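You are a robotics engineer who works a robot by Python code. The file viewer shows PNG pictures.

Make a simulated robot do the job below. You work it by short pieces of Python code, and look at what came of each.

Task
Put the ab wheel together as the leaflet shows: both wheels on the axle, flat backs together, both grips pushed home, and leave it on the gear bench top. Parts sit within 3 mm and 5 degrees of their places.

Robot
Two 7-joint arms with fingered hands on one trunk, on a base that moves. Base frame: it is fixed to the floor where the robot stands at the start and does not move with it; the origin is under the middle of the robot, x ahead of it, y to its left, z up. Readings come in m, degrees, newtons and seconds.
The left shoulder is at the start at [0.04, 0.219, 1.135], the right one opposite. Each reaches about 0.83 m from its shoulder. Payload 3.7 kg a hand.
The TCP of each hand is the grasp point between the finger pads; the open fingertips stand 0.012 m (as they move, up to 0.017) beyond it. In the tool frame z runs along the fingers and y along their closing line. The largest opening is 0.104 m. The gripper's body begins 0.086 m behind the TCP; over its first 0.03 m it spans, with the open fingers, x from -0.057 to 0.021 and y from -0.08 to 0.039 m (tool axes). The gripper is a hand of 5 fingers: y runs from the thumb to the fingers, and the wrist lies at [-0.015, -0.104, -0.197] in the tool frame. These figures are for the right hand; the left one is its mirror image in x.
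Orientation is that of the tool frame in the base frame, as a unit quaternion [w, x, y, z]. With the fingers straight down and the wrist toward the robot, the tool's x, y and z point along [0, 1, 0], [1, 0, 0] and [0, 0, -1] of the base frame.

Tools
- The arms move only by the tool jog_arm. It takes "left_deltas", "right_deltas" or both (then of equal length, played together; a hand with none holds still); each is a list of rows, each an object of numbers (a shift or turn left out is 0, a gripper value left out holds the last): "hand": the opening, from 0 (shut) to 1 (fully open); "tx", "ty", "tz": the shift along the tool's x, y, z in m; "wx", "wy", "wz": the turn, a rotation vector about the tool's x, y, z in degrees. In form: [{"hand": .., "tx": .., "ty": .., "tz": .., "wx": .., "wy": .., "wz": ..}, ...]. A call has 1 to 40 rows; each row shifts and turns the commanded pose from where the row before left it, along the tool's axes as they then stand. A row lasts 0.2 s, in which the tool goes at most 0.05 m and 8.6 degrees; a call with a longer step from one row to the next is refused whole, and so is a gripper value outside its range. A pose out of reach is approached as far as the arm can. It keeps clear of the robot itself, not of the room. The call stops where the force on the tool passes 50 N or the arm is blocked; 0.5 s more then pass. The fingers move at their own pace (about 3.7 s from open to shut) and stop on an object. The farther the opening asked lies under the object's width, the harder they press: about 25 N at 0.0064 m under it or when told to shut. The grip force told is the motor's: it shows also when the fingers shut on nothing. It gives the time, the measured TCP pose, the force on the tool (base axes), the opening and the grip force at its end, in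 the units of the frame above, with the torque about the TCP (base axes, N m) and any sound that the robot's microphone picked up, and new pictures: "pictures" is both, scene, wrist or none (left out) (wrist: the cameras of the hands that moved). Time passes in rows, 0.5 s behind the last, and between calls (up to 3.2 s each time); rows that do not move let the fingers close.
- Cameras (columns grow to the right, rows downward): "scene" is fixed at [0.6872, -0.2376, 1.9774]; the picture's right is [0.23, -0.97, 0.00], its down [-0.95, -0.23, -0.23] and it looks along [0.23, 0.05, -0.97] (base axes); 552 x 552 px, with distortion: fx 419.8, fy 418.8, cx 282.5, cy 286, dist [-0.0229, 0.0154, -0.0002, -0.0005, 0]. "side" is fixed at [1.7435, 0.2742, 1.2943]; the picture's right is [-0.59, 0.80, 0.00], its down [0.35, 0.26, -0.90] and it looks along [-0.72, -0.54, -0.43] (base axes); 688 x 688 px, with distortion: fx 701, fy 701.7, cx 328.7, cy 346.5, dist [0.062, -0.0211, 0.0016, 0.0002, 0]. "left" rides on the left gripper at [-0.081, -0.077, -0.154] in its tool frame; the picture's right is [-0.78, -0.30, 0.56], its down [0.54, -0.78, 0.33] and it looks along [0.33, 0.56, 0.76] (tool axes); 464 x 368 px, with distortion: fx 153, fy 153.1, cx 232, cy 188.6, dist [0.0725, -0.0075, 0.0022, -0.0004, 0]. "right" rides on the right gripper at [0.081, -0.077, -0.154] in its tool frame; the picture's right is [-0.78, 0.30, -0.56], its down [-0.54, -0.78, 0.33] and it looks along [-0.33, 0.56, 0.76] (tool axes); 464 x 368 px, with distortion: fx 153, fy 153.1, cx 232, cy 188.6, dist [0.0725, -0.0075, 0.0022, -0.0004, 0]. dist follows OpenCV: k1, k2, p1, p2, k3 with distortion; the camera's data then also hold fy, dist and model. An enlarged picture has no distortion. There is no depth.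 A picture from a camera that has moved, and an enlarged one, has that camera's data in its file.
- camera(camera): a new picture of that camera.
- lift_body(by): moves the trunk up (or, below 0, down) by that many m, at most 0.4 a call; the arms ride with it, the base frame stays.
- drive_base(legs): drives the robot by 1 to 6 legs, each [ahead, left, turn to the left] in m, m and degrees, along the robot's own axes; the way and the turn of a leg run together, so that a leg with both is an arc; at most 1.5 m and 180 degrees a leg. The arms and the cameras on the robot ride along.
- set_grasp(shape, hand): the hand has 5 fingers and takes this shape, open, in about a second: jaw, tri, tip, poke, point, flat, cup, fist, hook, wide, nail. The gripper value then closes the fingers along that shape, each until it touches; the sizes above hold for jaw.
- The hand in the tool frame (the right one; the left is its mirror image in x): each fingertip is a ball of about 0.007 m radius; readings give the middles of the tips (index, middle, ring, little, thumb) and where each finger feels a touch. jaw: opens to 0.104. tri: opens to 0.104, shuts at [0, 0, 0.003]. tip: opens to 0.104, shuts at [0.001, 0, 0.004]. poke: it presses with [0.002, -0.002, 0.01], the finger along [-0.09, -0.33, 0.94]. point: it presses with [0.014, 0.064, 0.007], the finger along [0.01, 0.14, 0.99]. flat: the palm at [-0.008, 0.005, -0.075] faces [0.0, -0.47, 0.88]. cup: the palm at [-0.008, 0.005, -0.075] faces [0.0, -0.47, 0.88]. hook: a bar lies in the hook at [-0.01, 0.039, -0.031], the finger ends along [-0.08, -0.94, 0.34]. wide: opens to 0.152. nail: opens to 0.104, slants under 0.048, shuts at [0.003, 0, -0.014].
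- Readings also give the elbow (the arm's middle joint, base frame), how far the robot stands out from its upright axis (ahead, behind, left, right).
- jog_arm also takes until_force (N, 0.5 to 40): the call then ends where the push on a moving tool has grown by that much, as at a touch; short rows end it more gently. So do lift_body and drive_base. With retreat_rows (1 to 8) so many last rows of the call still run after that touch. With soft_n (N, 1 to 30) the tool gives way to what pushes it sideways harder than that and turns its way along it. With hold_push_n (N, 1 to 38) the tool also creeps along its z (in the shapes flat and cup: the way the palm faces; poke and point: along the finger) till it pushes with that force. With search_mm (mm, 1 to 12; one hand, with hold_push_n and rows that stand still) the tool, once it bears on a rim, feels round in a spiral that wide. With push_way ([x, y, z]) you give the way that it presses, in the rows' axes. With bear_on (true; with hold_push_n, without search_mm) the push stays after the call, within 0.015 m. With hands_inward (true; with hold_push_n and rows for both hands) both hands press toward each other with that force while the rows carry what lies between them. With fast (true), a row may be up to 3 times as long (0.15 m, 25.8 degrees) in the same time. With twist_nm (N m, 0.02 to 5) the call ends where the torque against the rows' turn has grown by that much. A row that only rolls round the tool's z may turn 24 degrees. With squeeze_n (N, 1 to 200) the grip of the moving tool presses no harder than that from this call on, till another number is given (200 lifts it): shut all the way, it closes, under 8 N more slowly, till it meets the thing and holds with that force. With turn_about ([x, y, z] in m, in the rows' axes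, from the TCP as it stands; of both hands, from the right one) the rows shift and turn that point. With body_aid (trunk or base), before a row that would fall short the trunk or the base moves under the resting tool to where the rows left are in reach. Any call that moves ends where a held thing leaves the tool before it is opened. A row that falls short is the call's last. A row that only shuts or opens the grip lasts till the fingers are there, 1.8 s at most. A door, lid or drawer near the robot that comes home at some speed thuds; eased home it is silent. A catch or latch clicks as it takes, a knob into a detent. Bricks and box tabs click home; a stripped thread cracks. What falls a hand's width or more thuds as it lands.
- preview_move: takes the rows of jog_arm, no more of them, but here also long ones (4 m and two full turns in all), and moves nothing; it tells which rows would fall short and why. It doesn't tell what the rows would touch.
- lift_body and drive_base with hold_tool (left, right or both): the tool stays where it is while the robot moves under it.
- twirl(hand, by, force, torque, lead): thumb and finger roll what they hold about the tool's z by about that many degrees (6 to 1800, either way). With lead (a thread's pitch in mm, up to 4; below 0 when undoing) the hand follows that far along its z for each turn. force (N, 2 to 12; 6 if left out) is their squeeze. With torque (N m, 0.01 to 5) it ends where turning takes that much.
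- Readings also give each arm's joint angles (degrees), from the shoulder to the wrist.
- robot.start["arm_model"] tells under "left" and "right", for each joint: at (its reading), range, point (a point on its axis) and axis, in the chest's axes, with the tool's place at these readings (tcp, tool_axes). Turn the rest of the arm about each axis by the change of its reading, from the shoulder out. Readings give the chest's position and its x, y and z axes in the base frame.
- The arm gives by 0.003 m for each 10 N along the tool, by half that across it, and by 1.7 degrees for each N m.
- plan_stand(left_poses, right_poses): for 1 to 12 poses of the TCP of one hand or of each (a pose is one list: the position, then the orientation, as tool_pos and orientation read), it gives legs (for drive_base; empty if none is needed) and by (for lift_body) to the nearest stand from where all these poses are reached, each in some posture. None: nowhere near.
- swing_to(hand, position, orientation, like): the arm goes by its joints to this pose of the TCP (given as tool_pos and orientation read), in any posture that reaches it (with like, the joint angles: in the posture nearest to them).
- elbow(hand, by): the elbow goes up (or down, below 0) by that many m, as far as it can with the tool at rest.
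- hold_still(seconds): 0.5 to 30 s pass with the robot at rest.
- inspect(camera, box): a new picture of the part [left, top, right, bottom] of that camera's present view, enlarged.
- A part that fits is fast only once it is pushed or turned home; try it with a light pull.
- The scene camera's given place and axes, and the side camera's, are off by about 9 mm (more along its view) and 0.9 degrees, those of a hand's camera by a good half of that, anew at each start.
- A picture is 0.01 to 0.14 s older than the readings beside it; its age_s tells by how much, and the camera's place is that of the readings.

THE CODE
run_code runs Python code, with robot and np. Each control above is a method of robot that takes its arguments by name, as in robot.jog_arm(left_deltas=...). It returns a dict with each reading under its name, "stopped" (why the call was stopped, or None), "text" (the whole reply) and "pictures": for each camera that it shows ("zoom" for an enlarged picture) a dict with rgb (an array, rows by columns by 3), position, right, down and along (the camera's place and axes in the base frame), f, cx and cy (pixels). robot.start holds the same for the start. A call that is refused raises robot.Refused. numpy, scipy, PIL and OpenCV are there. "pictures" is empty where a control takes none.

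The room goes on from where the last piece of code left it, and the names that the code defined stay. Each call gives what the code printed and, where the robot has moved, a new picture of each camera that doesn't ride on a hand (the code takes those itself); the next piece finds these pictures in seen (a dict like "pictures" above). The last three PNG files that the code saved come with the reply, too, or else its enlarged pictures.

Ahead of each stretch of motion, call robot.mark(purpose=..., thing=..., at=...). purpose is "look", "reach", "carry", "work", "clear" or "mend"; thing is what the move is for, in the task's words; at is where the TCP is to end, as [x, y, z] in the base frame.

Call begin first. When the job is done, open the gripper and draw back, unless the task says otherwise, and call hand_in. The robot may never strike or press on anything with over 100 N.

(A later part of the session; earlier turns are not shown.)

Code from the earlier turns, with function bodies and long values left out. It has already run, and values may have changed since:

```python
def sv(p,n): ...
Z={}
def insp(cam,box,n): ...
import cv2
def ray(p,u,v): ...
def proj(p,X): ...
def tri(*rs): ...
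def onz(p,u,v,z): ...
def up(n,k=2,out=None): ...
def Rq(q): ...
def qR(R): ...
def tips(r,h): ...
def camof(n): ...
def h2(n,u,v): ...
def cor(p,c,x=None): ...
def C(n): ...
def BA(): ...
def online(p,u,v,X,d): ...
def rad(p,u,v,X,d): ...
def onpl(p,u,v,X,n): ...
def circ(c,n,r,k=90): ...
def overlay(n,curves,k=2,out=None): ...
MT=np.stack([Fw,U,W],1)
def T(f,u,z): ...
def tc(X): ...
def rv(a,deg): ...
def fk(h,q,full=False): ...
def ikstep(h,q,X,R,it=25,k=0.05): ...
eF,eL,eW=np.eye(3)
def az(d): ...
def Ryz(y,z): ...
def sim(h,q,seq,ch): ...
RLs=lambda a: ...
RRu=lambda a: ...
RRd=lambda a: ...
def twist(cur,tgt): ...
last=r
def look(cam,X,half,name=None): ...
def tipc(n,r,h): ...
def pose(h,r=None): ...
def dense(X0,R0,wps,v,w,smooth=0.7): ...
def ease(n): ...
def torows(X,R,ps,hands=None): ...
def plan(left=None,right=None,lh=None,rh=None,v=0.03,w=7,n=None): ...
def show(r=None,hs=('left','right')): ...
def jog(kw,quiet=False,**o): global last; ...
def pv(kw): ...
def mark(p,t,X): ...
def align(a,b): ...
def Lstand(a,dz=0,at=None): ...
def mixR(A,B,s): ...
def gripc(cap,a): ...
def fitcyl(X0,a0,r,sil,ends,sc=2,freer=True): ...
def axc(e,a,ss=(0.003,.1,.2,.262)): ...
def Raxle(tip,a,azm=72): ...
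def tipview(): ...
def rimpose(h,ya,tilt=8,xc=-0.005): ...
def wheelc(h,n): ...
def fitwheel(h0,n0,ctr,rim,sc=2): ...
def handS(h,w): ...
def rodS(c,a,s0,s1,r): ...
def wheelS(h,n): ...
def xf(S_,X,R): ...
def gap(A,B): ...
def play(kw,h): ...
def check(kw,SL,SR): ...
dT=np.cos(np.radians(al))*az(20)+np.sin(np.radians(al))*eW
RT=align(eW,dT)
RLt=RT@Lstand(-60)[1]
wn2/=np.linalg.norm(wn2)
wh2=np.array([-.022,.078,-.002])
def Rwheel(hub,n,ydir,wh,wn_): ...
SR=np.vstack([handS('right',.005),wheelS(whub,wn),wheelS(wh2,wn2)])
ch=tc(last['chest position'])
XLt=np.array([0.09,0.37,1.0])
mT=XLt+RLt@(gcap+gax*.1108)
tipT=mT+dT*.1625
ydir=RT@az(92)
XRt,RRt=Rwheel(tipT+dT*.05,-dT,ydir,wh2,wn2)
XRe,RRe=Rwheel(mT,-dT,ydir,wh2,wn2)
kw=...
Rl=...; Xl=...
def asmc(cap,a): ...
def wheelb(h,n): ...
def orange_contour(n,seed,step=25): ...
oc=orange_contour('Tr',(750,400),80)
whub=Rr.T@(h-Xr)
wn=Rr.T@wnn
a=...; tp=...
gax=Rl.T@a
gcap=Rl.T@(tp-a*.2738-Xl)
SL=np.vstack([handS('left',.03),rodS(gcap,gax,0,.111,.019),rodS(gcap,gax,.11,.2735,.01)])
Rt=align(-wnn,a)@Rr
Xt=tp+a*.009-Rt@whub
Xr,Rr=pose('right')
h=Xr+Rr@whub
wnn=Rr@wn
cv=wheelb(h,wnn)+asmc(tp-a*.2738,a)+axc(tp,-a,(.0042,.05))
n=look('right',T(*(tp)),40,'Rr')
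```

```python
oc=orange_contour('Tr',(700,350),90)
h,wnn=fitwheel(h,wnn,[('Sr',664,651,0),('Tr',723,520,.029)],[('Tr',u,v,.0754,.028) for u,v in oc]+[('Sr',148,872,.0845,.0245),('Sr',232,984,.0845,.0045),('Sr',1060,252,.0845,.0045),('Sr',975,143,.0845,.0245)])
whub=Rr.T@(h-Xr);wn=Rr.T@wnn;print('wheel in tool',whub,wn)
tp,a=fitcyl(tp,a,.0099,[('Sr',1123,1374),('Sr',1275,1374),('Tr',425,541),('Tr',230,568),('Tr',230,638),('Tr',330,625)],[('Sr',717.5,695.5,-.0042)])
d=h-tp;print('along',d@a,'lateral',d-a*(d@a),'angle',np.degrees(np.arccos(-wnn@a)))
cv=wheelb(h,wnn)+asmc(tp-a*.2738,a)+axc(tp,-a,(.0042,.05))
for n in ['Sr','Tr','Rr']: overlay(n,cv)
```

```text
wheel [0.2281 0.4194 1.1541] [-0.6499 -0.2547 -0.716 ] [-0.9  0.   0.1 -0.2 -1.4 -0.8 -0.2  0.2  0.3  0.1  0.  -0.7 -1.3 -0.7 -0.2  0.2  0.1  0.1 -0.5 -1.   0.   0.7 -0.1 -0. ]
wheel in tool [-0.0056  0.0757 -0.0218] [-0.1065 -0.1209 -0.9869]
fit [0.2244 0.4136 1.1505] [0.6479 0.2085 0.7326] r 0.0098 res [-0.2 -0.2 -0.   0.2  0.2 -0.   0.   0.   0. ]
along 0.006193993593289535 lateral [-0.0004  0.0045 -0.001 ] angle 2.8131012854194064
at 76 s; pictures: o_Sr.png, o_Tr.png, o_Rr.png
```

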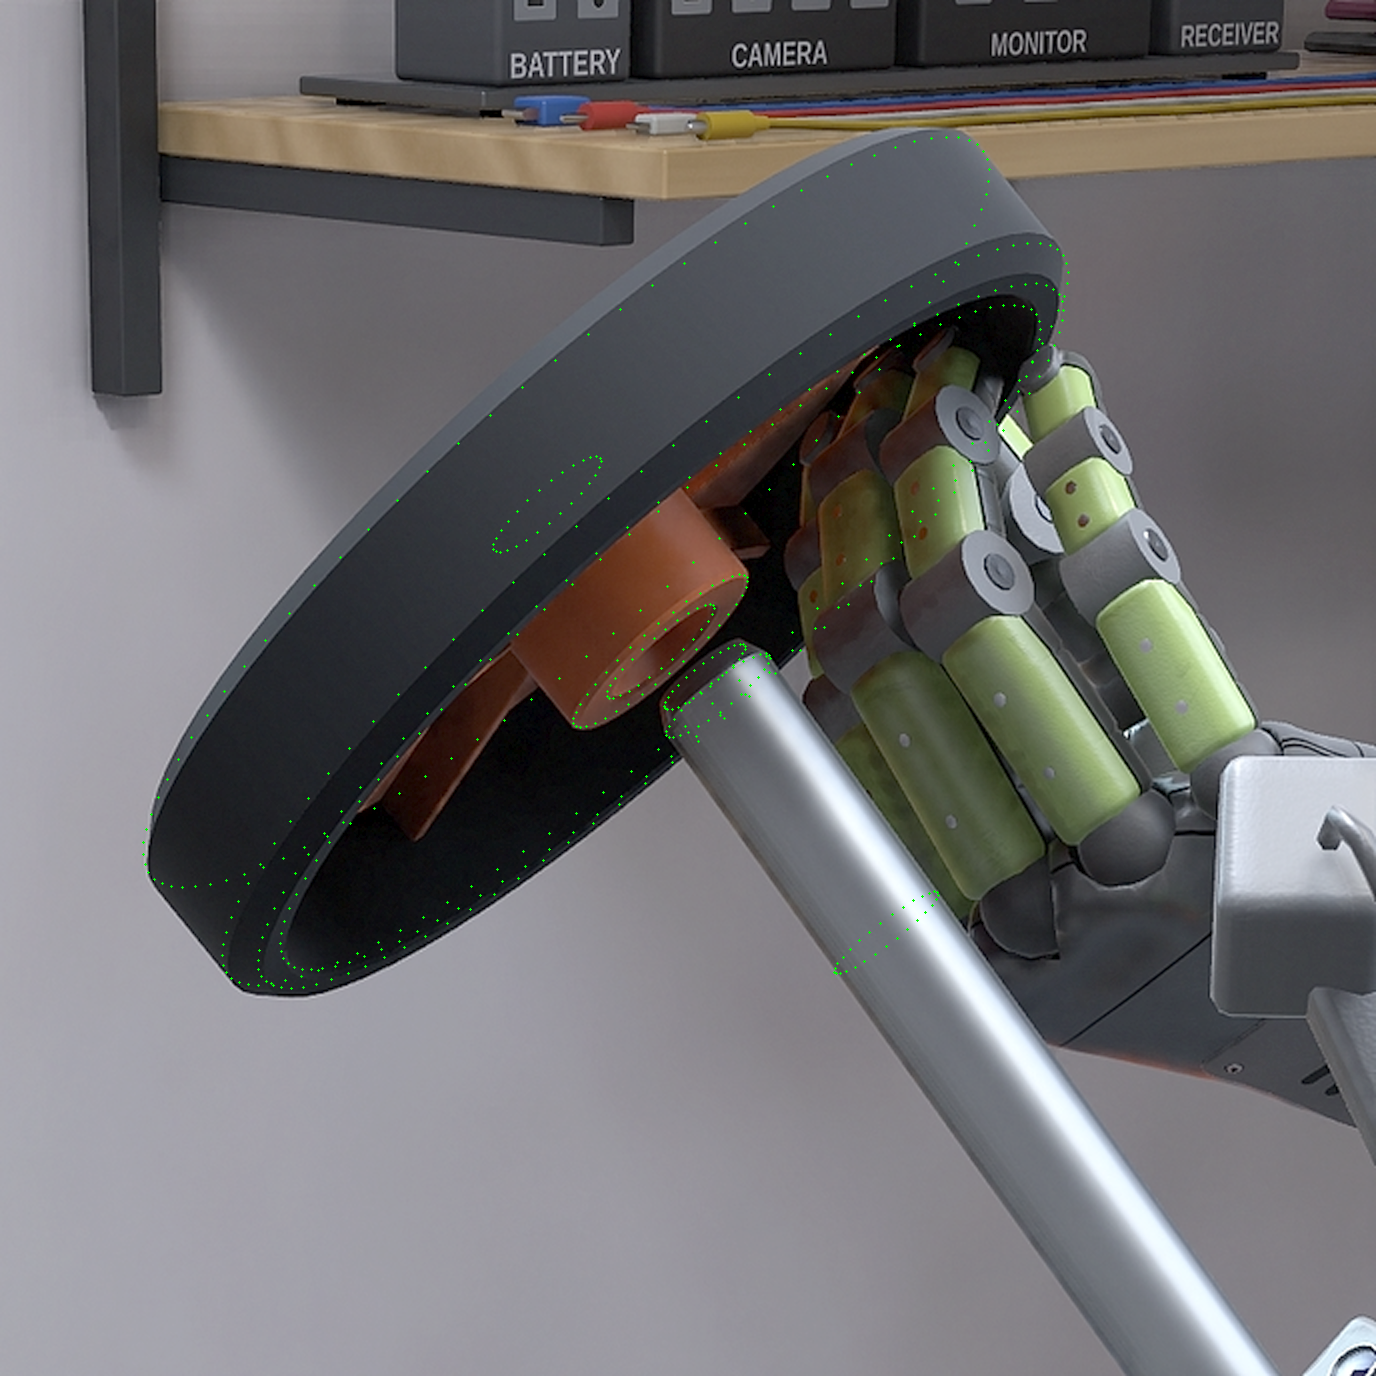

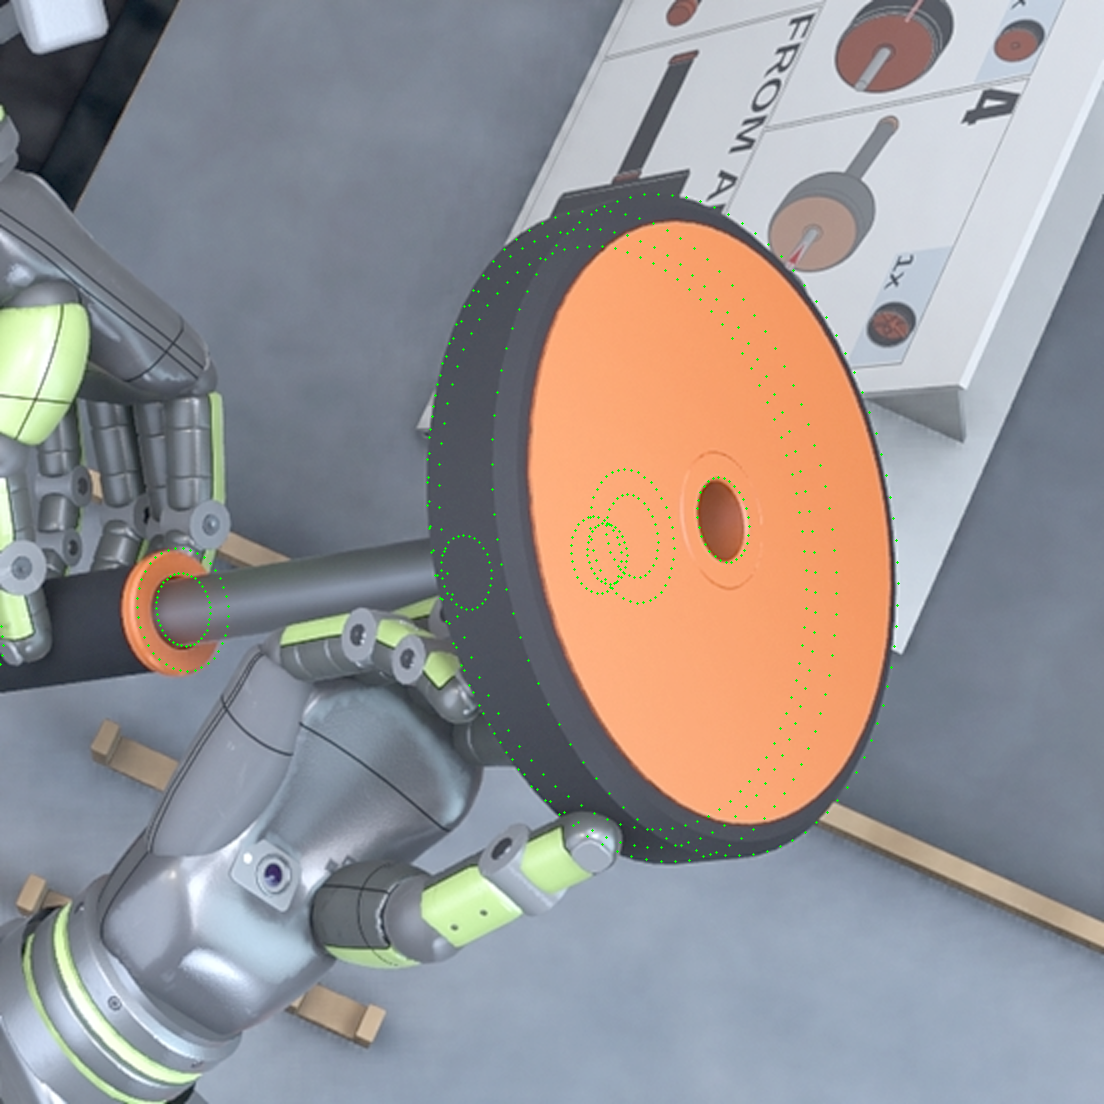

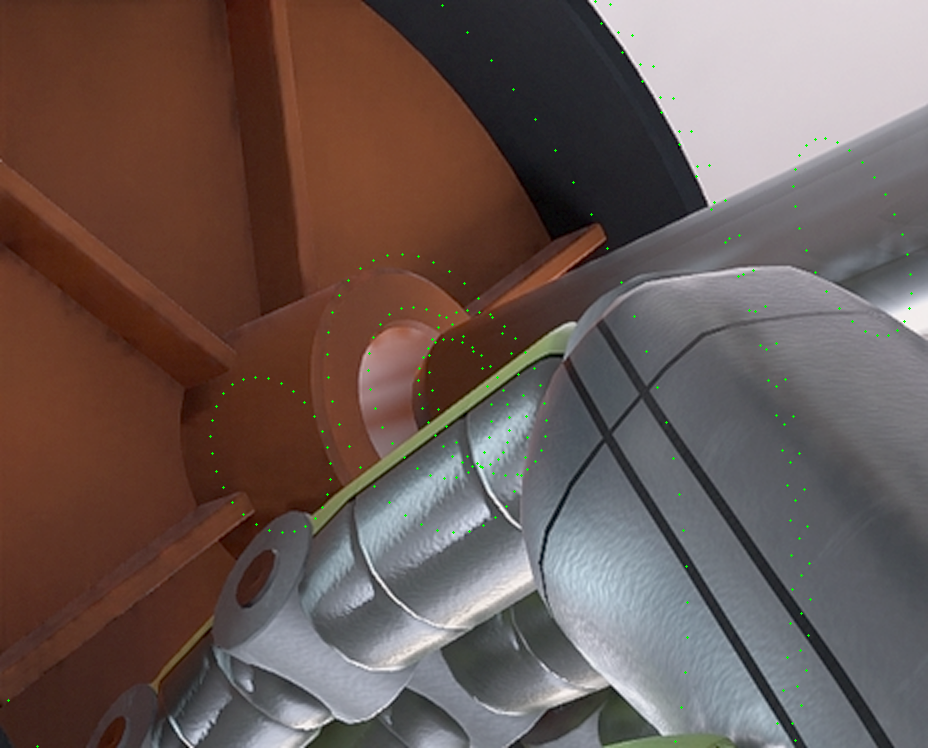

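```python
Rt=align(-wnn,a)@Rr;Xt=tp+a*.004-Rt@whub
jog(plan(right=[(Xt,Rt)],n=4))
Xr,Rr=pose('right');h=Xr+Rr@whub;wnn=Rr@wn;print(h-tp)
def wviews():
    cv=wheelb(h,wnn)+asmc(tp-a*.2738,a)+axc(tp,-a,(.0042,.05))
    n=look('side',T(*(tp)),80,'Sr');overlay(n,cv)
    n=look('scene',T(*(tp-a*.02)),70,'Tr');overlay(n,cv)
    n=look('right',T(*(tp)),40,'Rr');overlay(n,cv)
wviews()
```

```text
t 76.8 stopped: None
 * left_touch [[-0.0048, 0.0154, 0.0017], [0.0105, 0.0153, 0.004], [0.0281, 0.0135, 0.0004], None, [-0.0003, -0.017, 0.0014]]
 * right_touch [[0.0069, 0.0018, 0.0032], [-0.0119, 0.0011, 0.0036], [-0.0298, 0.0043, 0.0008], [-0.04, 0.0066, -0.0057], [-0.0009, -0.0073, 0.0015]]
 * right joints allow a turn about the tool's z of [70.0, -20.0]
right X [0.2457 0.3414 1.1732] x [ 0.823 -0.048 -0.566] y [-0.015  0.994 -0.107] z [0.568 0.097 0.817]
   F [-0.9 -0.1 -2.7] T [-0.14 -0.01 -0.02] w 0.0025 g 24.5 q [79.9, 27.4, -93.1, 78.1, -103.2, -45.8, 51.5] elb [-0.074  0.005  1.083]
   tips [[0.0055, 0.0055, 0.003], [-0.0109, 0.0058, 0.0042], [-0.0287, 0.0088, -0.0008], [-0.0419, 0.0054, -0.0133], [-0.0014, -0.0126, 0.0033]]
chest [-0.397   0.353   1.1354]
[ 0.0031  0.0012 -0.    ]
at 77 s; pictures: scene, side, o_Sr.png, o_Tr.png, o_Rr.png
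```

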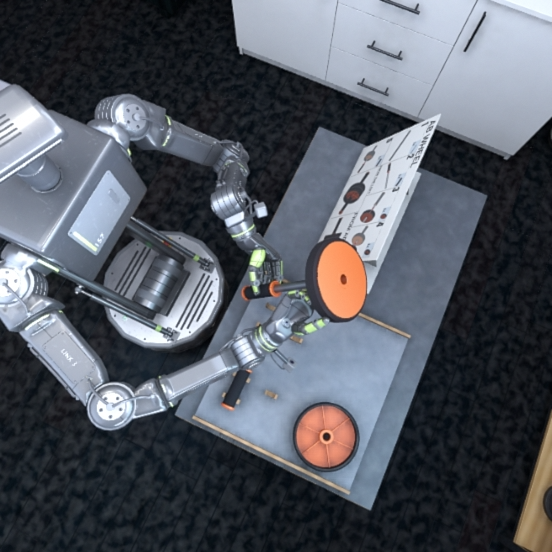

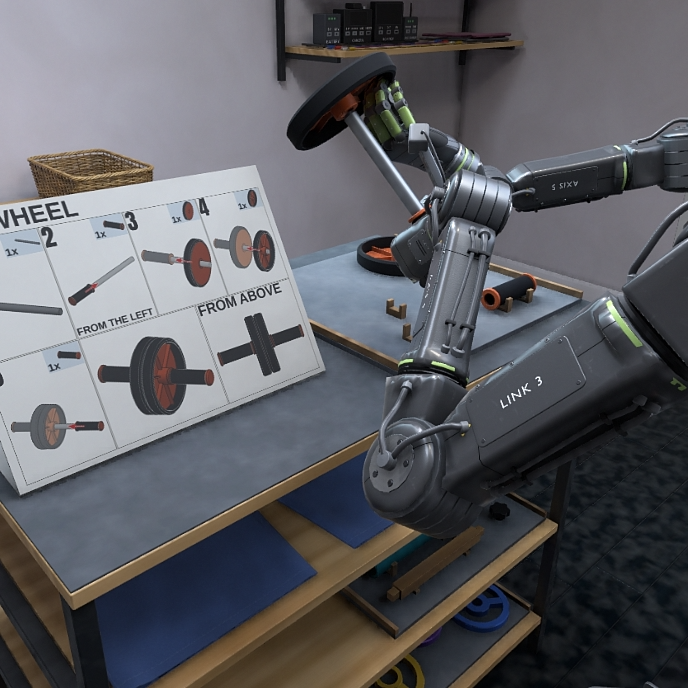

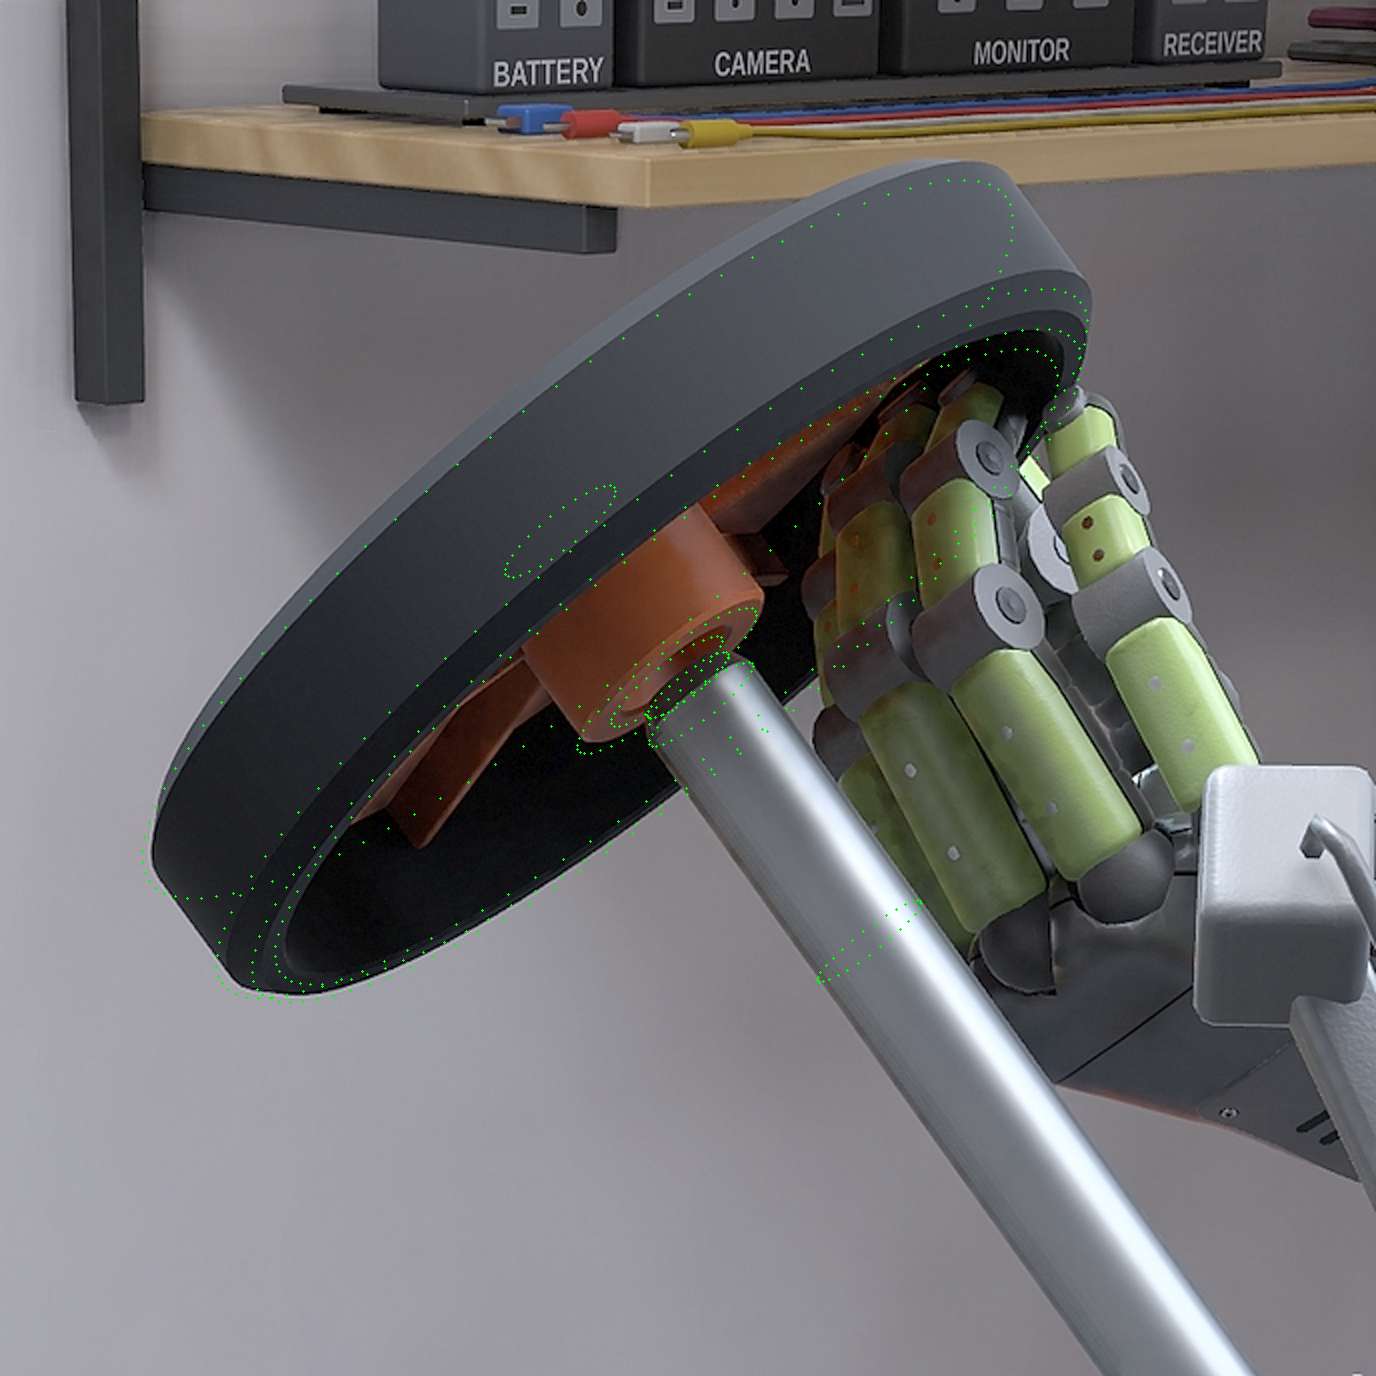

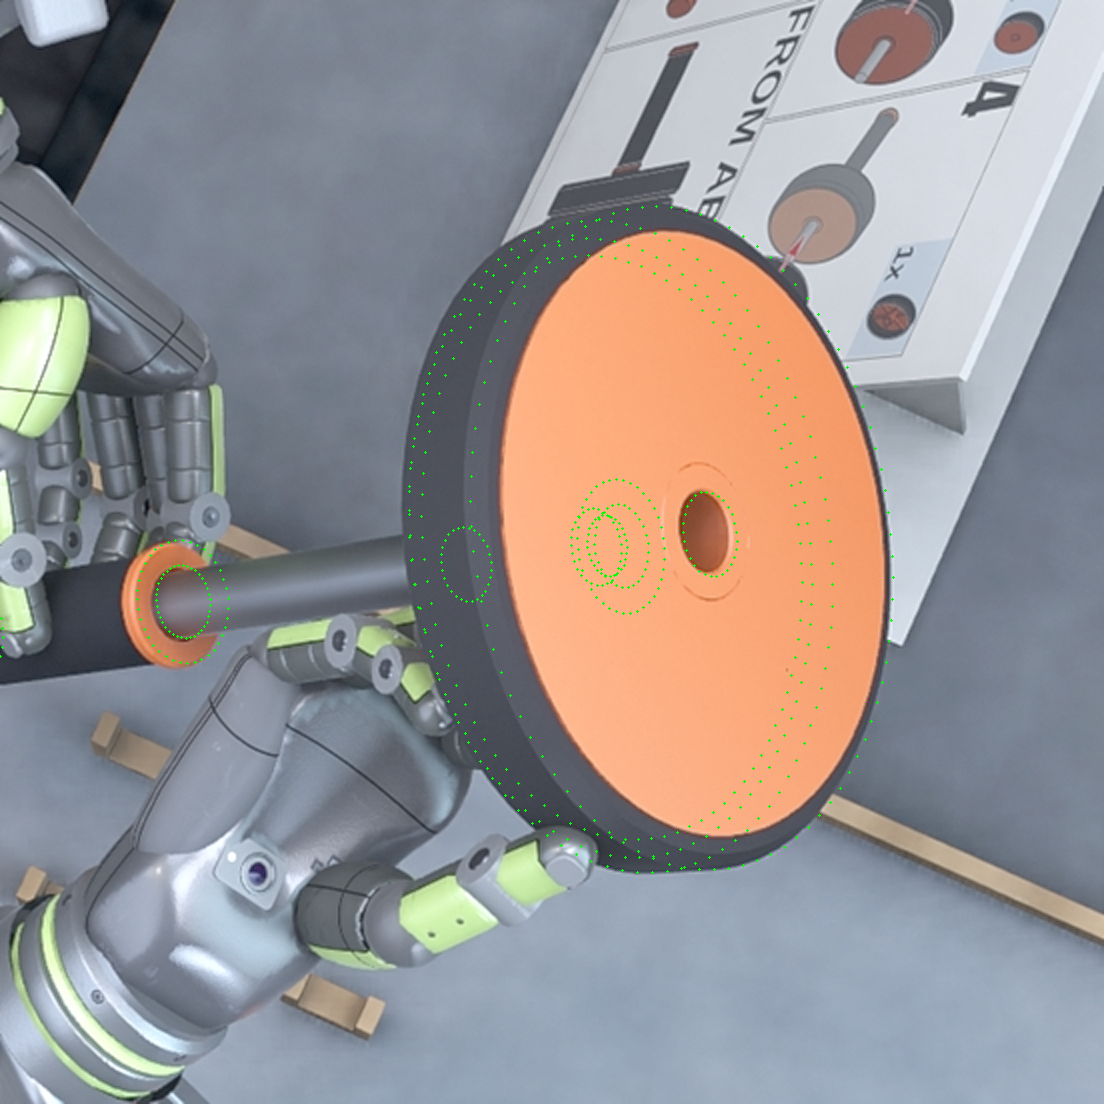

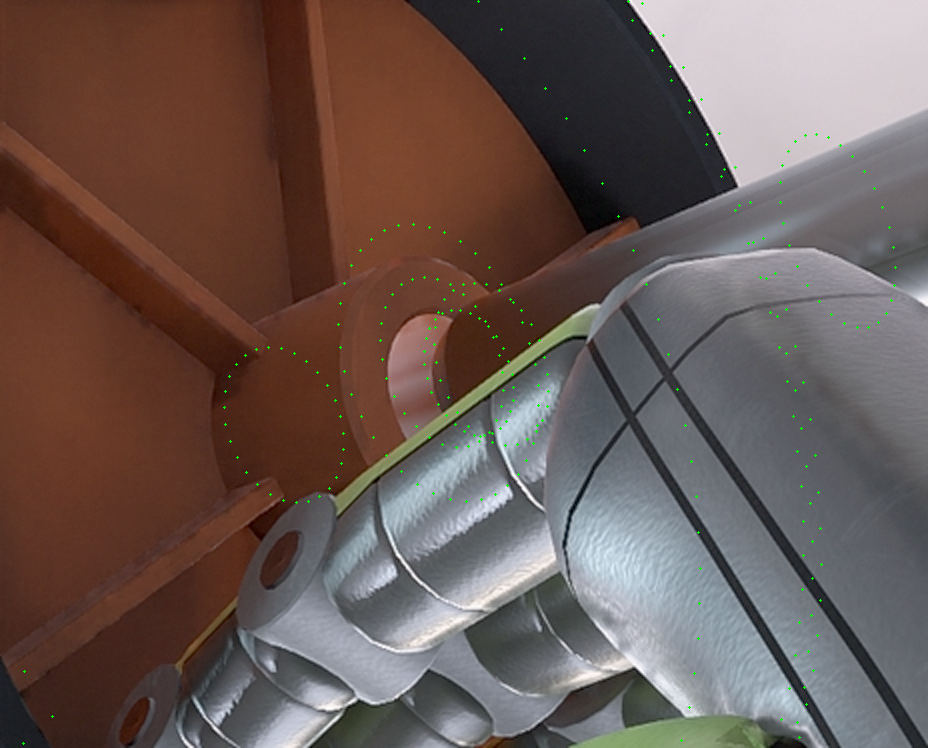

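```python
Xr,Rr=pose('right');X0w=Xr.copy()
mark('work','first wheel onto axle',Xr-a*.167)
ps=[(Xr-a*s,Rr) for s in [.001,.003,.005,.007,.010,.014,.018,.023,.028,.033,.038]]
jog({'right_deltas':torows(Xr,Rr,ps)},until_force=3)
show(hs=['left'])
Xr,Rr=pose('right');h=Xr+Rr@whub;wnn=Rr@wn
cv=wheelb(h,wnn)+asmc(tp-a*.2738,a)
n=look('side',T(*(tp-a*.05)),100,'Sr');overlay(n,cv,k=1)
n=look('scene',T(*(tp-a*.06)),70,'Tr');overlay(n,cv)
```

```text
t 79.4 stopped: None
 * left_touch [[-0.005, 0.0166, 0.0024], [0.0109, 0.0154, 0.0041], [0.0269, 0.0146, 0.0], None, [0.0007, -0.0172, 0.0024]]
 * right_touch [[0.0057, 0.0019, 0.0039], [-0.0126, 0.0008, 0.0038], [-0.0291, 0.0028, -0.0001], [-0.0413, 0.0066, -0.0058], [-0.0008, -0.0065, 0.0021]]
 * right joints allow a turn about the tool's z of [80.0, -90.0]
right X [0.2195 0.3324 1.1454] x [ 0.822 -0.048 -0.567] y [-0.015  0.994 -0.106] z [0.569 0.095 0.817]
   F [-0.4  1.  -2.1] T [-0.14  0.05 -0.01] w 0.0021 g 25.1 q [76.1, 30.7, -93.2, 83.9, -103.4, -47.6, 47.2] elb [-0.088 -0.01   1.067]
   tips [[0.0055, 0.0055, 0.003], [-0.0109, 0.0058, 0.0042], [-0.0278, 0.0071, -0.0015], [-0.0416, 0.0056, -0.0139], [0.0002, -0.0119, 0.0038]]
chest [-0.3972  0.3528  1.1354]
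t 79.4 stopped: None
 * left_touch [[-0.005, 0.0166, 0.0024], [0.0109, 0.0154, 0.0041], [0.0269, 0.0146, 0.0], None, [0.0007, -0.0172, 0.0024]]
 * right_touch [[0.0057, 0.0019, 0.0039], [-0.0126, 0.0008, 0.0038], [-0.0291, 0.0028, -0.0001], [-0.0413, 0.0066, -0.0058], [-0.0008, -0.0065, 0.0021]]
 * right joints allow a turn about the tool's z of [80.0, -90.0]
left X [0.0927 0.3695 0.9977] x [-0.661 -0.079 -0.746] y [ 0.655  0.424 -0.625] z [ 0.366 -0.902 -0.229]
   F [-0.  -0.4 -2.4] T [-0.01  0.08  0.  ] w 0.0227 g 24.8 q [35.5, 24.2, -33.7, 126.8, 31.1, -81.3, 136.8] elb [-0.174  0.69   0.905]
   tips [[-0.0059, 0.0186, 0.0046], [0.0115, 0.0197, 0.0051], [0.0282, 0.0186, -0.0003], [0.0431, 0.0162, -0.012], [0.0013, -0.0201, 0.0031]]
chest [-0.3972  0.3528  1.1354]
at 79 s; pictures: scene, side, o_Sr.png, o_Tr.png
```

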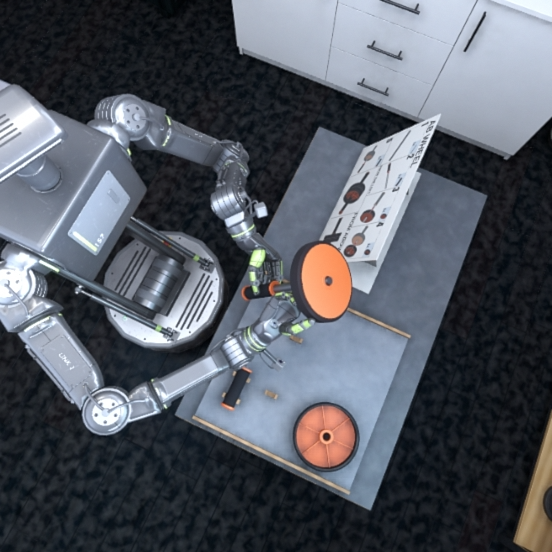

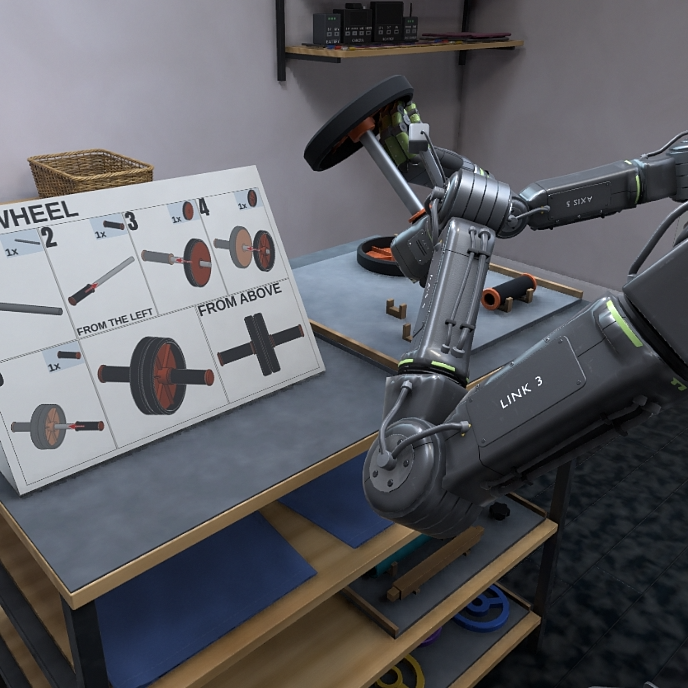

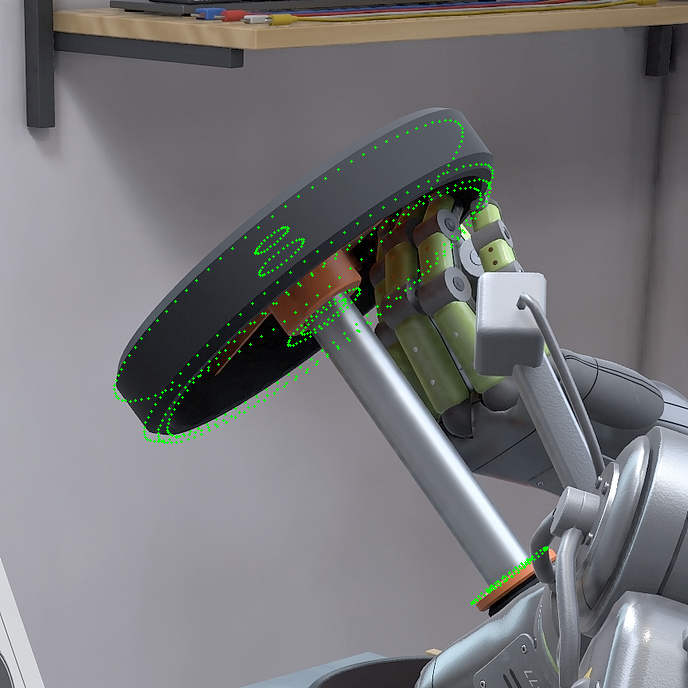

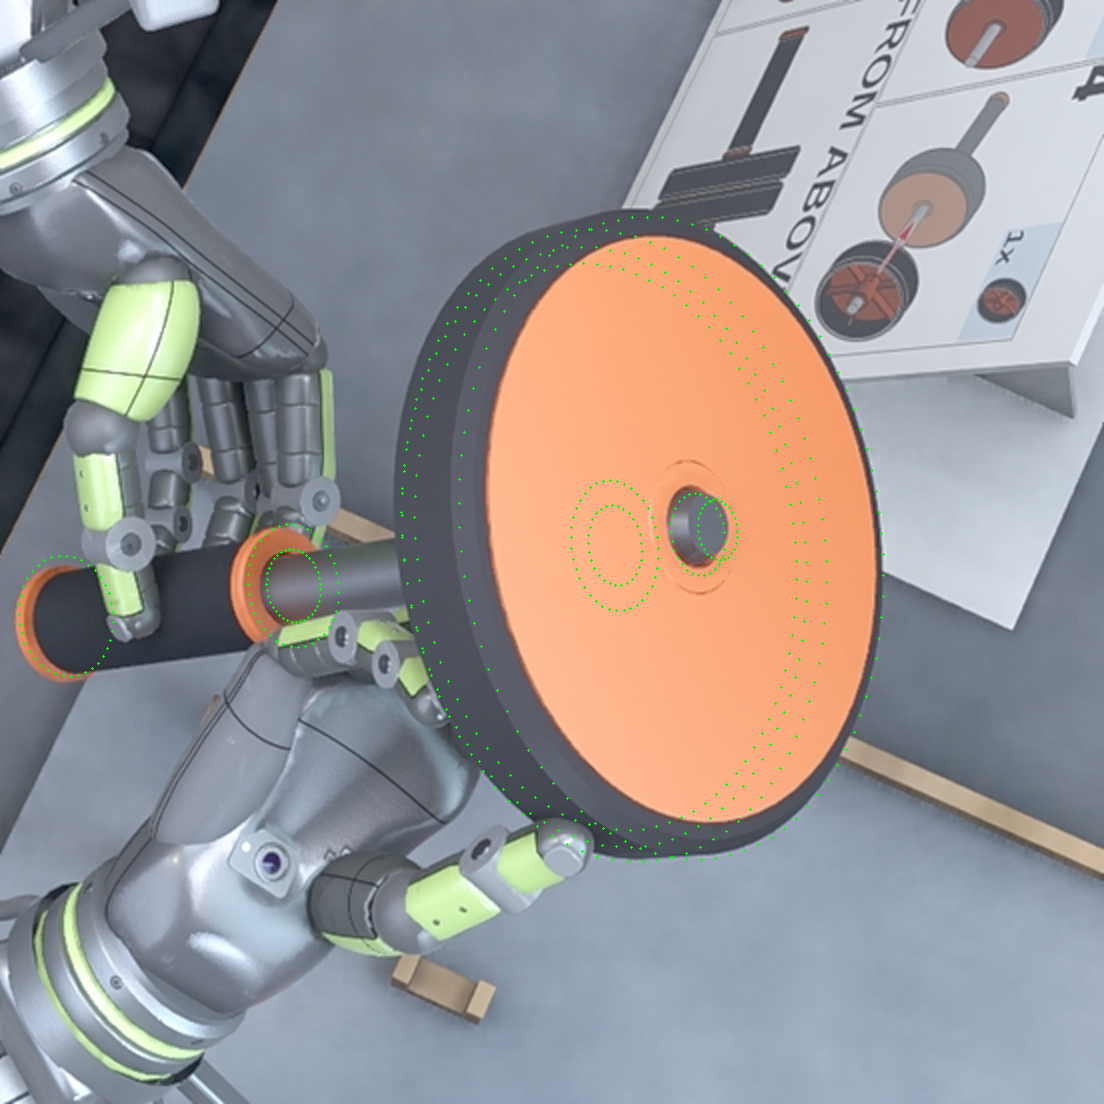

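```python
Xl,Rl=pose('left');gax=Rl.T@a;gcap=Rl.T@(tp-a*.2745-Xl)
SL=np.vstack([handS('left',.03),rodS(gcap,gax,0,.111,.019),rodS(gcap,gax,.11,.2735,.01)])
ps=[(Xr-a*s,Rr) for s in np.r_[np.linspace(.005,.125,25),.128,.131,.133,.135]]
kw={'right_deltas':torows(Xr,Rr,ps)}
check(kw,SL,handS('right',.005))
if pv(kw): jog(kw,until_force=4);show(hs=['left'])
Xr,Rr=pose('right');h=Xr+Rr@whub;wnn=Rr@wn;print('travel',(X0w-Xr)@a)
n=look('side',T(*(h)),100,'Sr');overlay(n,[],k=1)
n=look('left',T(*(h)),70,'Lr');overlay(n,[])
n=look('right',T(*(h-a*.03)),80,'Rr');overlay(n,[])
```

```text
gap [21 21 21 21 21 21 21 21 21 20 18 17 16 15 14 13 13 12 10  9  9  9 10  9  8  8  9  9 10]
leaf [133 133 133 133 133 133 133 133 133 133 133 133 133 133 133 133 133 133 133 133 133 133 133 133 133 133 133 133 133]
zl [939 939 939 939 939 939 939 939 939 939 939 939 939 939 939 939 939 939 939 939 939 939 939 939 939 939 939 939 939]
zr [936 932 929 925 921 918 914 910 907 903 899 896 892 888 885 881 877 874 870 866 863 859 856 852 848 846 844 842 841]
29 rows: every row is in reach
t 83.2 stopped: stopped in row 16 (right hand): the force on the tool changed by as much as was asked; the commanded pose now lies on the row's line, as far along as the tool got
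 * left_touch [[-0.0046, 0.015, 0.002], [0.0109, 0.0151, 0.004], [0.028, 0.014, 0.0008], None, [0.0011, -0.0169, 0.0018]]
 * right_touch [[0.0052, 0.0031, 0.0031], [-0.0107, 0.0007, 0.0056], [-0.0299, 0.0035, -0.0012], [-0.0399, 0.0065, -0.0064], [-0.0002, -0.0065, 0.0022]]
 * right joints allow a turn about the tool's z of [120.0, -120.0]
 * stopped in row 16 (right hand) the force on the tool changed by as much as was asked; the commanded pose now lies on the row's line, as far along as the tool got
right X [0.1747 0.3175 1.0939] x [ 0.823 -0.051 -0.566] y [-0.012  0.994 -0.108] z [0.568 0.096 0.817]
   F [ 1.7 -0.2 -1.5] T [-0.13 -0.08 -0.03] w 0.002 g 24.8 q [69.3, 35.7, -94.4, 91.8, -105.4, -51.9, 41.2] elb [-0.111 -0.032  1.04 ]
   tips [[0.0046, 0.0067, 0.0032], [-0.0109, 0.0058, 0.0042], [-0.0283, 0.0096, -0.0011], [-0.0415, 0.0053, -0.0131], [0.0006, -0.0106, 0.003]]
chest [-0.3974  0.3528  1.1351]
t 83.2 stopped: stopped in row 16 (right hand): the force on the tool changed by as much as was asked; the commanded pose now lies on the row's line, as far along as the tool got
 * left_touch [[-0.0046, 0.015, 0.002], [0.0109, 0.0151, 0.004], [0.028, 0.014, 0.0008], None, [0.0011, -0.0169, 0.0018]]
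 * right_touch [[0.0052, 0.0031, 0.0031], [-0.0107, 0.0007, 0.0056], [-0.0299, 0.0035, -0.0012], [-0.0399, 0.0065, -0.0064], [-0.0002, -0.0065, 0.0022]]
 * right joints allow a turn about the tool's z of [120.0, -120.0]
 * stopped in row 16 (right hand) the force on the tool changed by as much as was asked; the commanded pose now lies on the row's line, as far along as the tool got
left X [0.0909 0.3686 0.9963] x [-0.664 -0.079 -0.743] y [ 0.652  0.425 -0.628] z [ 0.366 -0.902 -0.231]
   F [-1.9  0.  -2.8] T [-0.01  0.07 -0.01] w 0.0229 g 25.2 q [35.4, 24.3, -33.7, 126.8, 31.4, -81.5, 136.8] elb [-0.174  0.69   0.905]
   tips [[-0.0059, 0.0186, 0.0046], [0.0115, 0.0197, 0.0051], [0.0282, 0.0186, -0.0003], [0.0431, 0.0162, -0.012], [0.0013, -0.0201, 0.0031]]
chest [-0.3974  0.3528  1.1351]
travel 0.10908425939300179
at 83 s; pictures: scene, side, o_Sr.png, o_Lr.png, o_Rr.png
```

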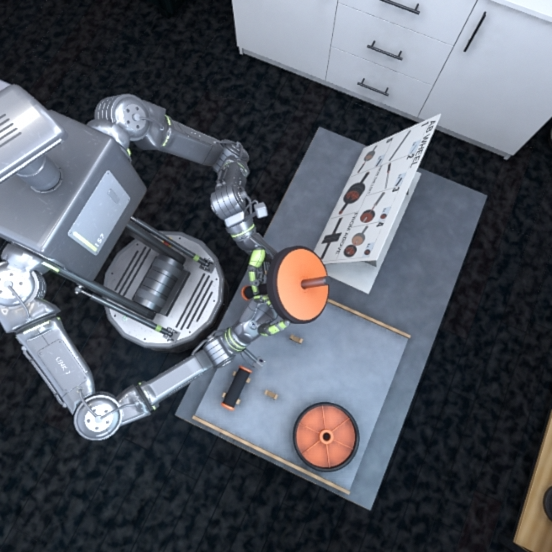

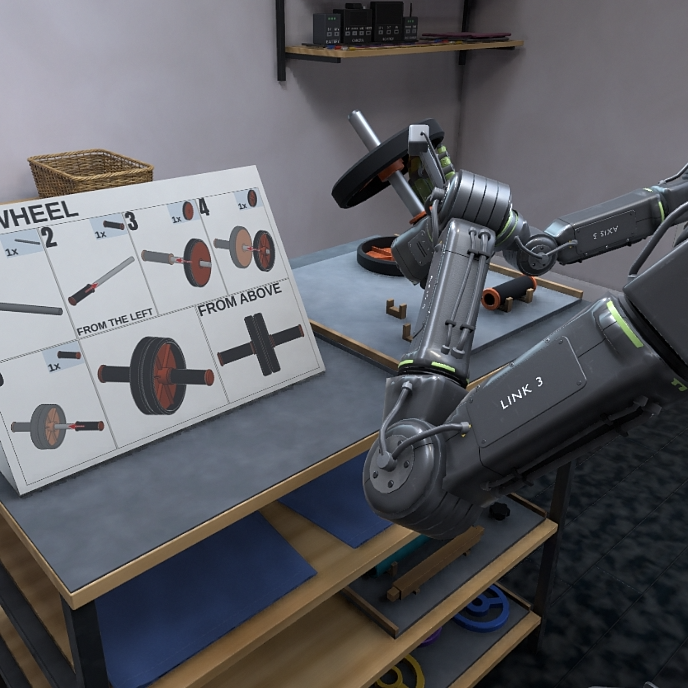

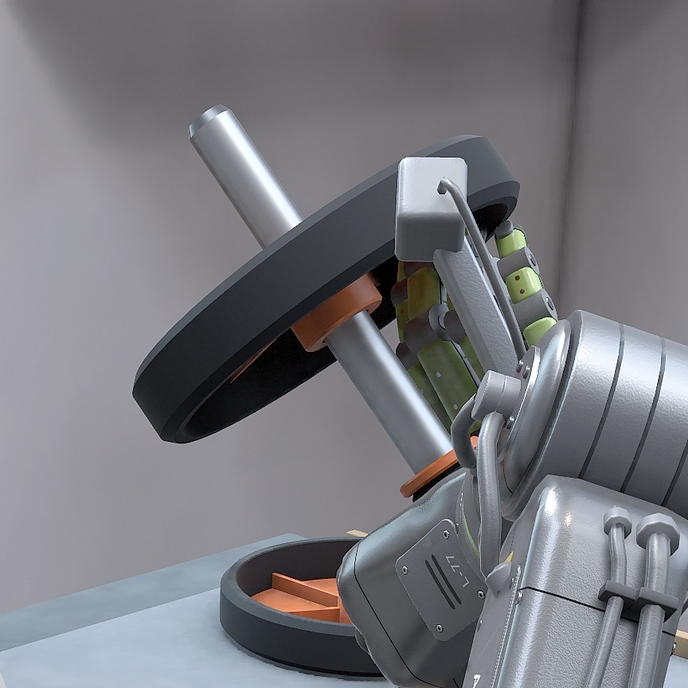

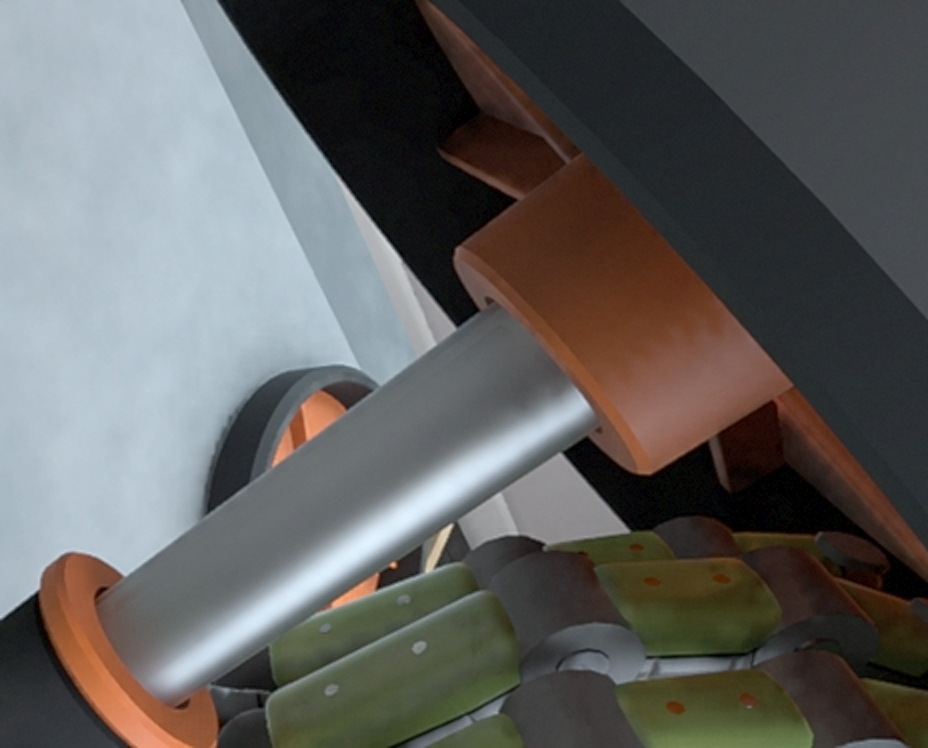

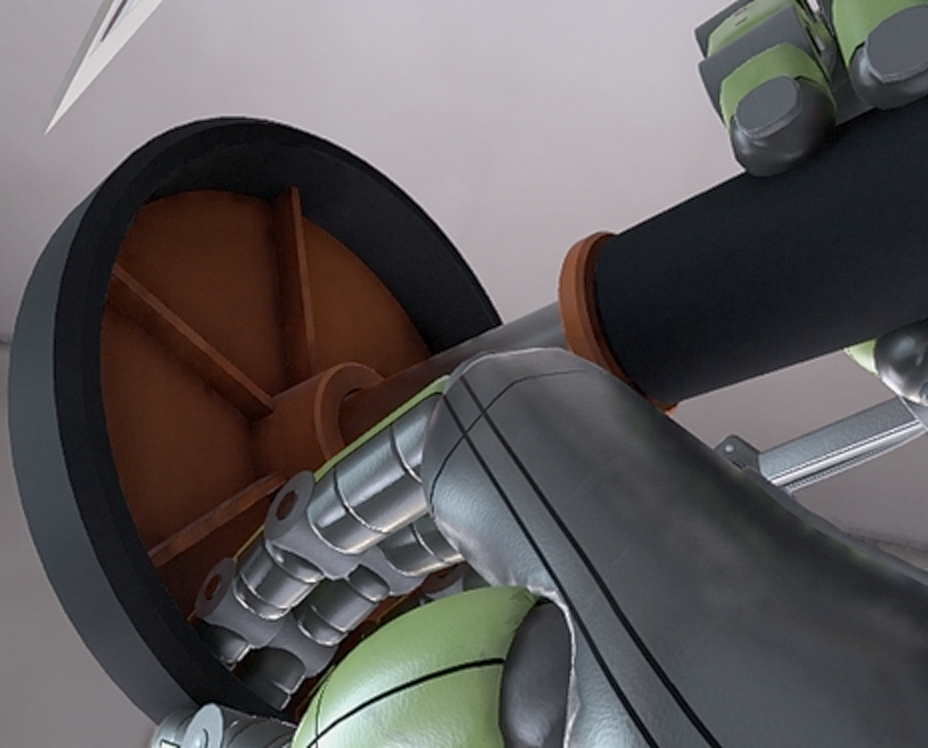

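```python
Xl,Rl=pose('left');Xr,Rr=pose('right')
Rt=Rr@rv(eF,-6)@rv(eL,-1.2)
sl=np.r_[0,0,.001,.003,np.linspace(.007,.052,10),.055,.058,.060,.062]
pr=[(Xr+a*.002*min(1,(i+1)/2),mixR(Rr,Rt,min(1,(i+1)/3))) for i in range(len(sl))]
kw={'right_deltas':torows(Xr,Rr,pr),'left_deltas':torows(Xl,Rl,[(Xl+a*s,Rl) for s in sl])}
check(kw,SL,handS('right',.005))
mark('work','axle through first wheel',Xl+a*.06)
if pv(kw): jog(kw,until_force=5)
Xr,Rr=pose('right');h=Xr+Rr@whub
n=look('side',T(*(h)),100,'Sr');overlay(n,[],k=1)
n=look('left',T(*(h)),70,'Lr');overlay(n,[])
n=look('right',T(*(h-a*.03)),80,'Rr');overlay(n,[])
```

```text
gap [18 21 23 23 22 21 21 19 18 17 17 17 15 14 14 14 14 14]
leaf [134 134 134 133 132 131 131 130 130 130 130 129 128 126 125 124 124 123]
zl [938 938 938 940 943 946 950 954 957 961 965 968 972 976 978 980 982 983]
zr [892 896 899 899 899 899 899 899 899 899 899 899 899 899 899 899 899 899]
18 rows: every row is in reach
t 87.1 stopped: None
 * left_touch [[-0.0043, 0.0157, 0.0017], [0.0111, 0.0158, 0.0035], [0.0262, 0.0138, -0.0001], None, [-0.0002, -0.0161, 0.0021]]
 * right_touch [[0.0074, 0.0034, 0.0031], [-0.0114, 0.0018, 0.0048], [-0.0294, 0.0049, 0.0004], None, [-0.0002, -0.0057, 0.0022]]
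 * left joints allow a turn about the tool's z of [360.0, -70.0]
 * right joints allow a turn about the tool's z of [110.0, -220.0]
right X [0.1772 0.3186 1.0958] x [ 0.834 -0.044 -0.55 ] y [-0.073  0.979 -0.189] z [0.547 0.198 0.814]
   F [ 2.3 -0.6 -1.1] T [-0.1  -0.01 -0.09] w 0.0029 g 24.7 q [73.2, 37.3, -97.7, 90.5, -110.8, -50.3, 47.9] elb [-0.108 -0.039  1.054]
   tips [[0.006, 0.0063, 0.0031], [-0.0106, 0.0068, 0.0039], [-0.0284, 0.0086, 0.0001], [-0.0415, 0.0053, -0.0131], [0.0005, -0.0112, 0.0017]]
left X [0.1318 0.3822 1.042 ] x [-0.663 -0.078 -0.744] y [ 0.653  0.424 -0.627] z [ 0.365 -0.902 -0.23 ]
   F [-1.1 -0.3 -3. ] T [-0.01 -0.02  0.05] w 0.0226 g 25.0 q [44.3, 22.8, -30.0, 119.3, 38.3, -84.1, 133.2] elb [-0.143  0.686  0.935]
   tips [[-0.0059, 0.0186, 0.0046], [0.0115, 0.0197, 0.0051], [0.0282, 0.0186, -0.0003], [0.0431, 0.0162, -0.012], [0.0, -0.021, 0.003]]
chest [-0.3971  0.3527  1.1351]
at 87 s; pictures: scene, side, o_Sr.png, o_Lr.png, o_Rr.png
```

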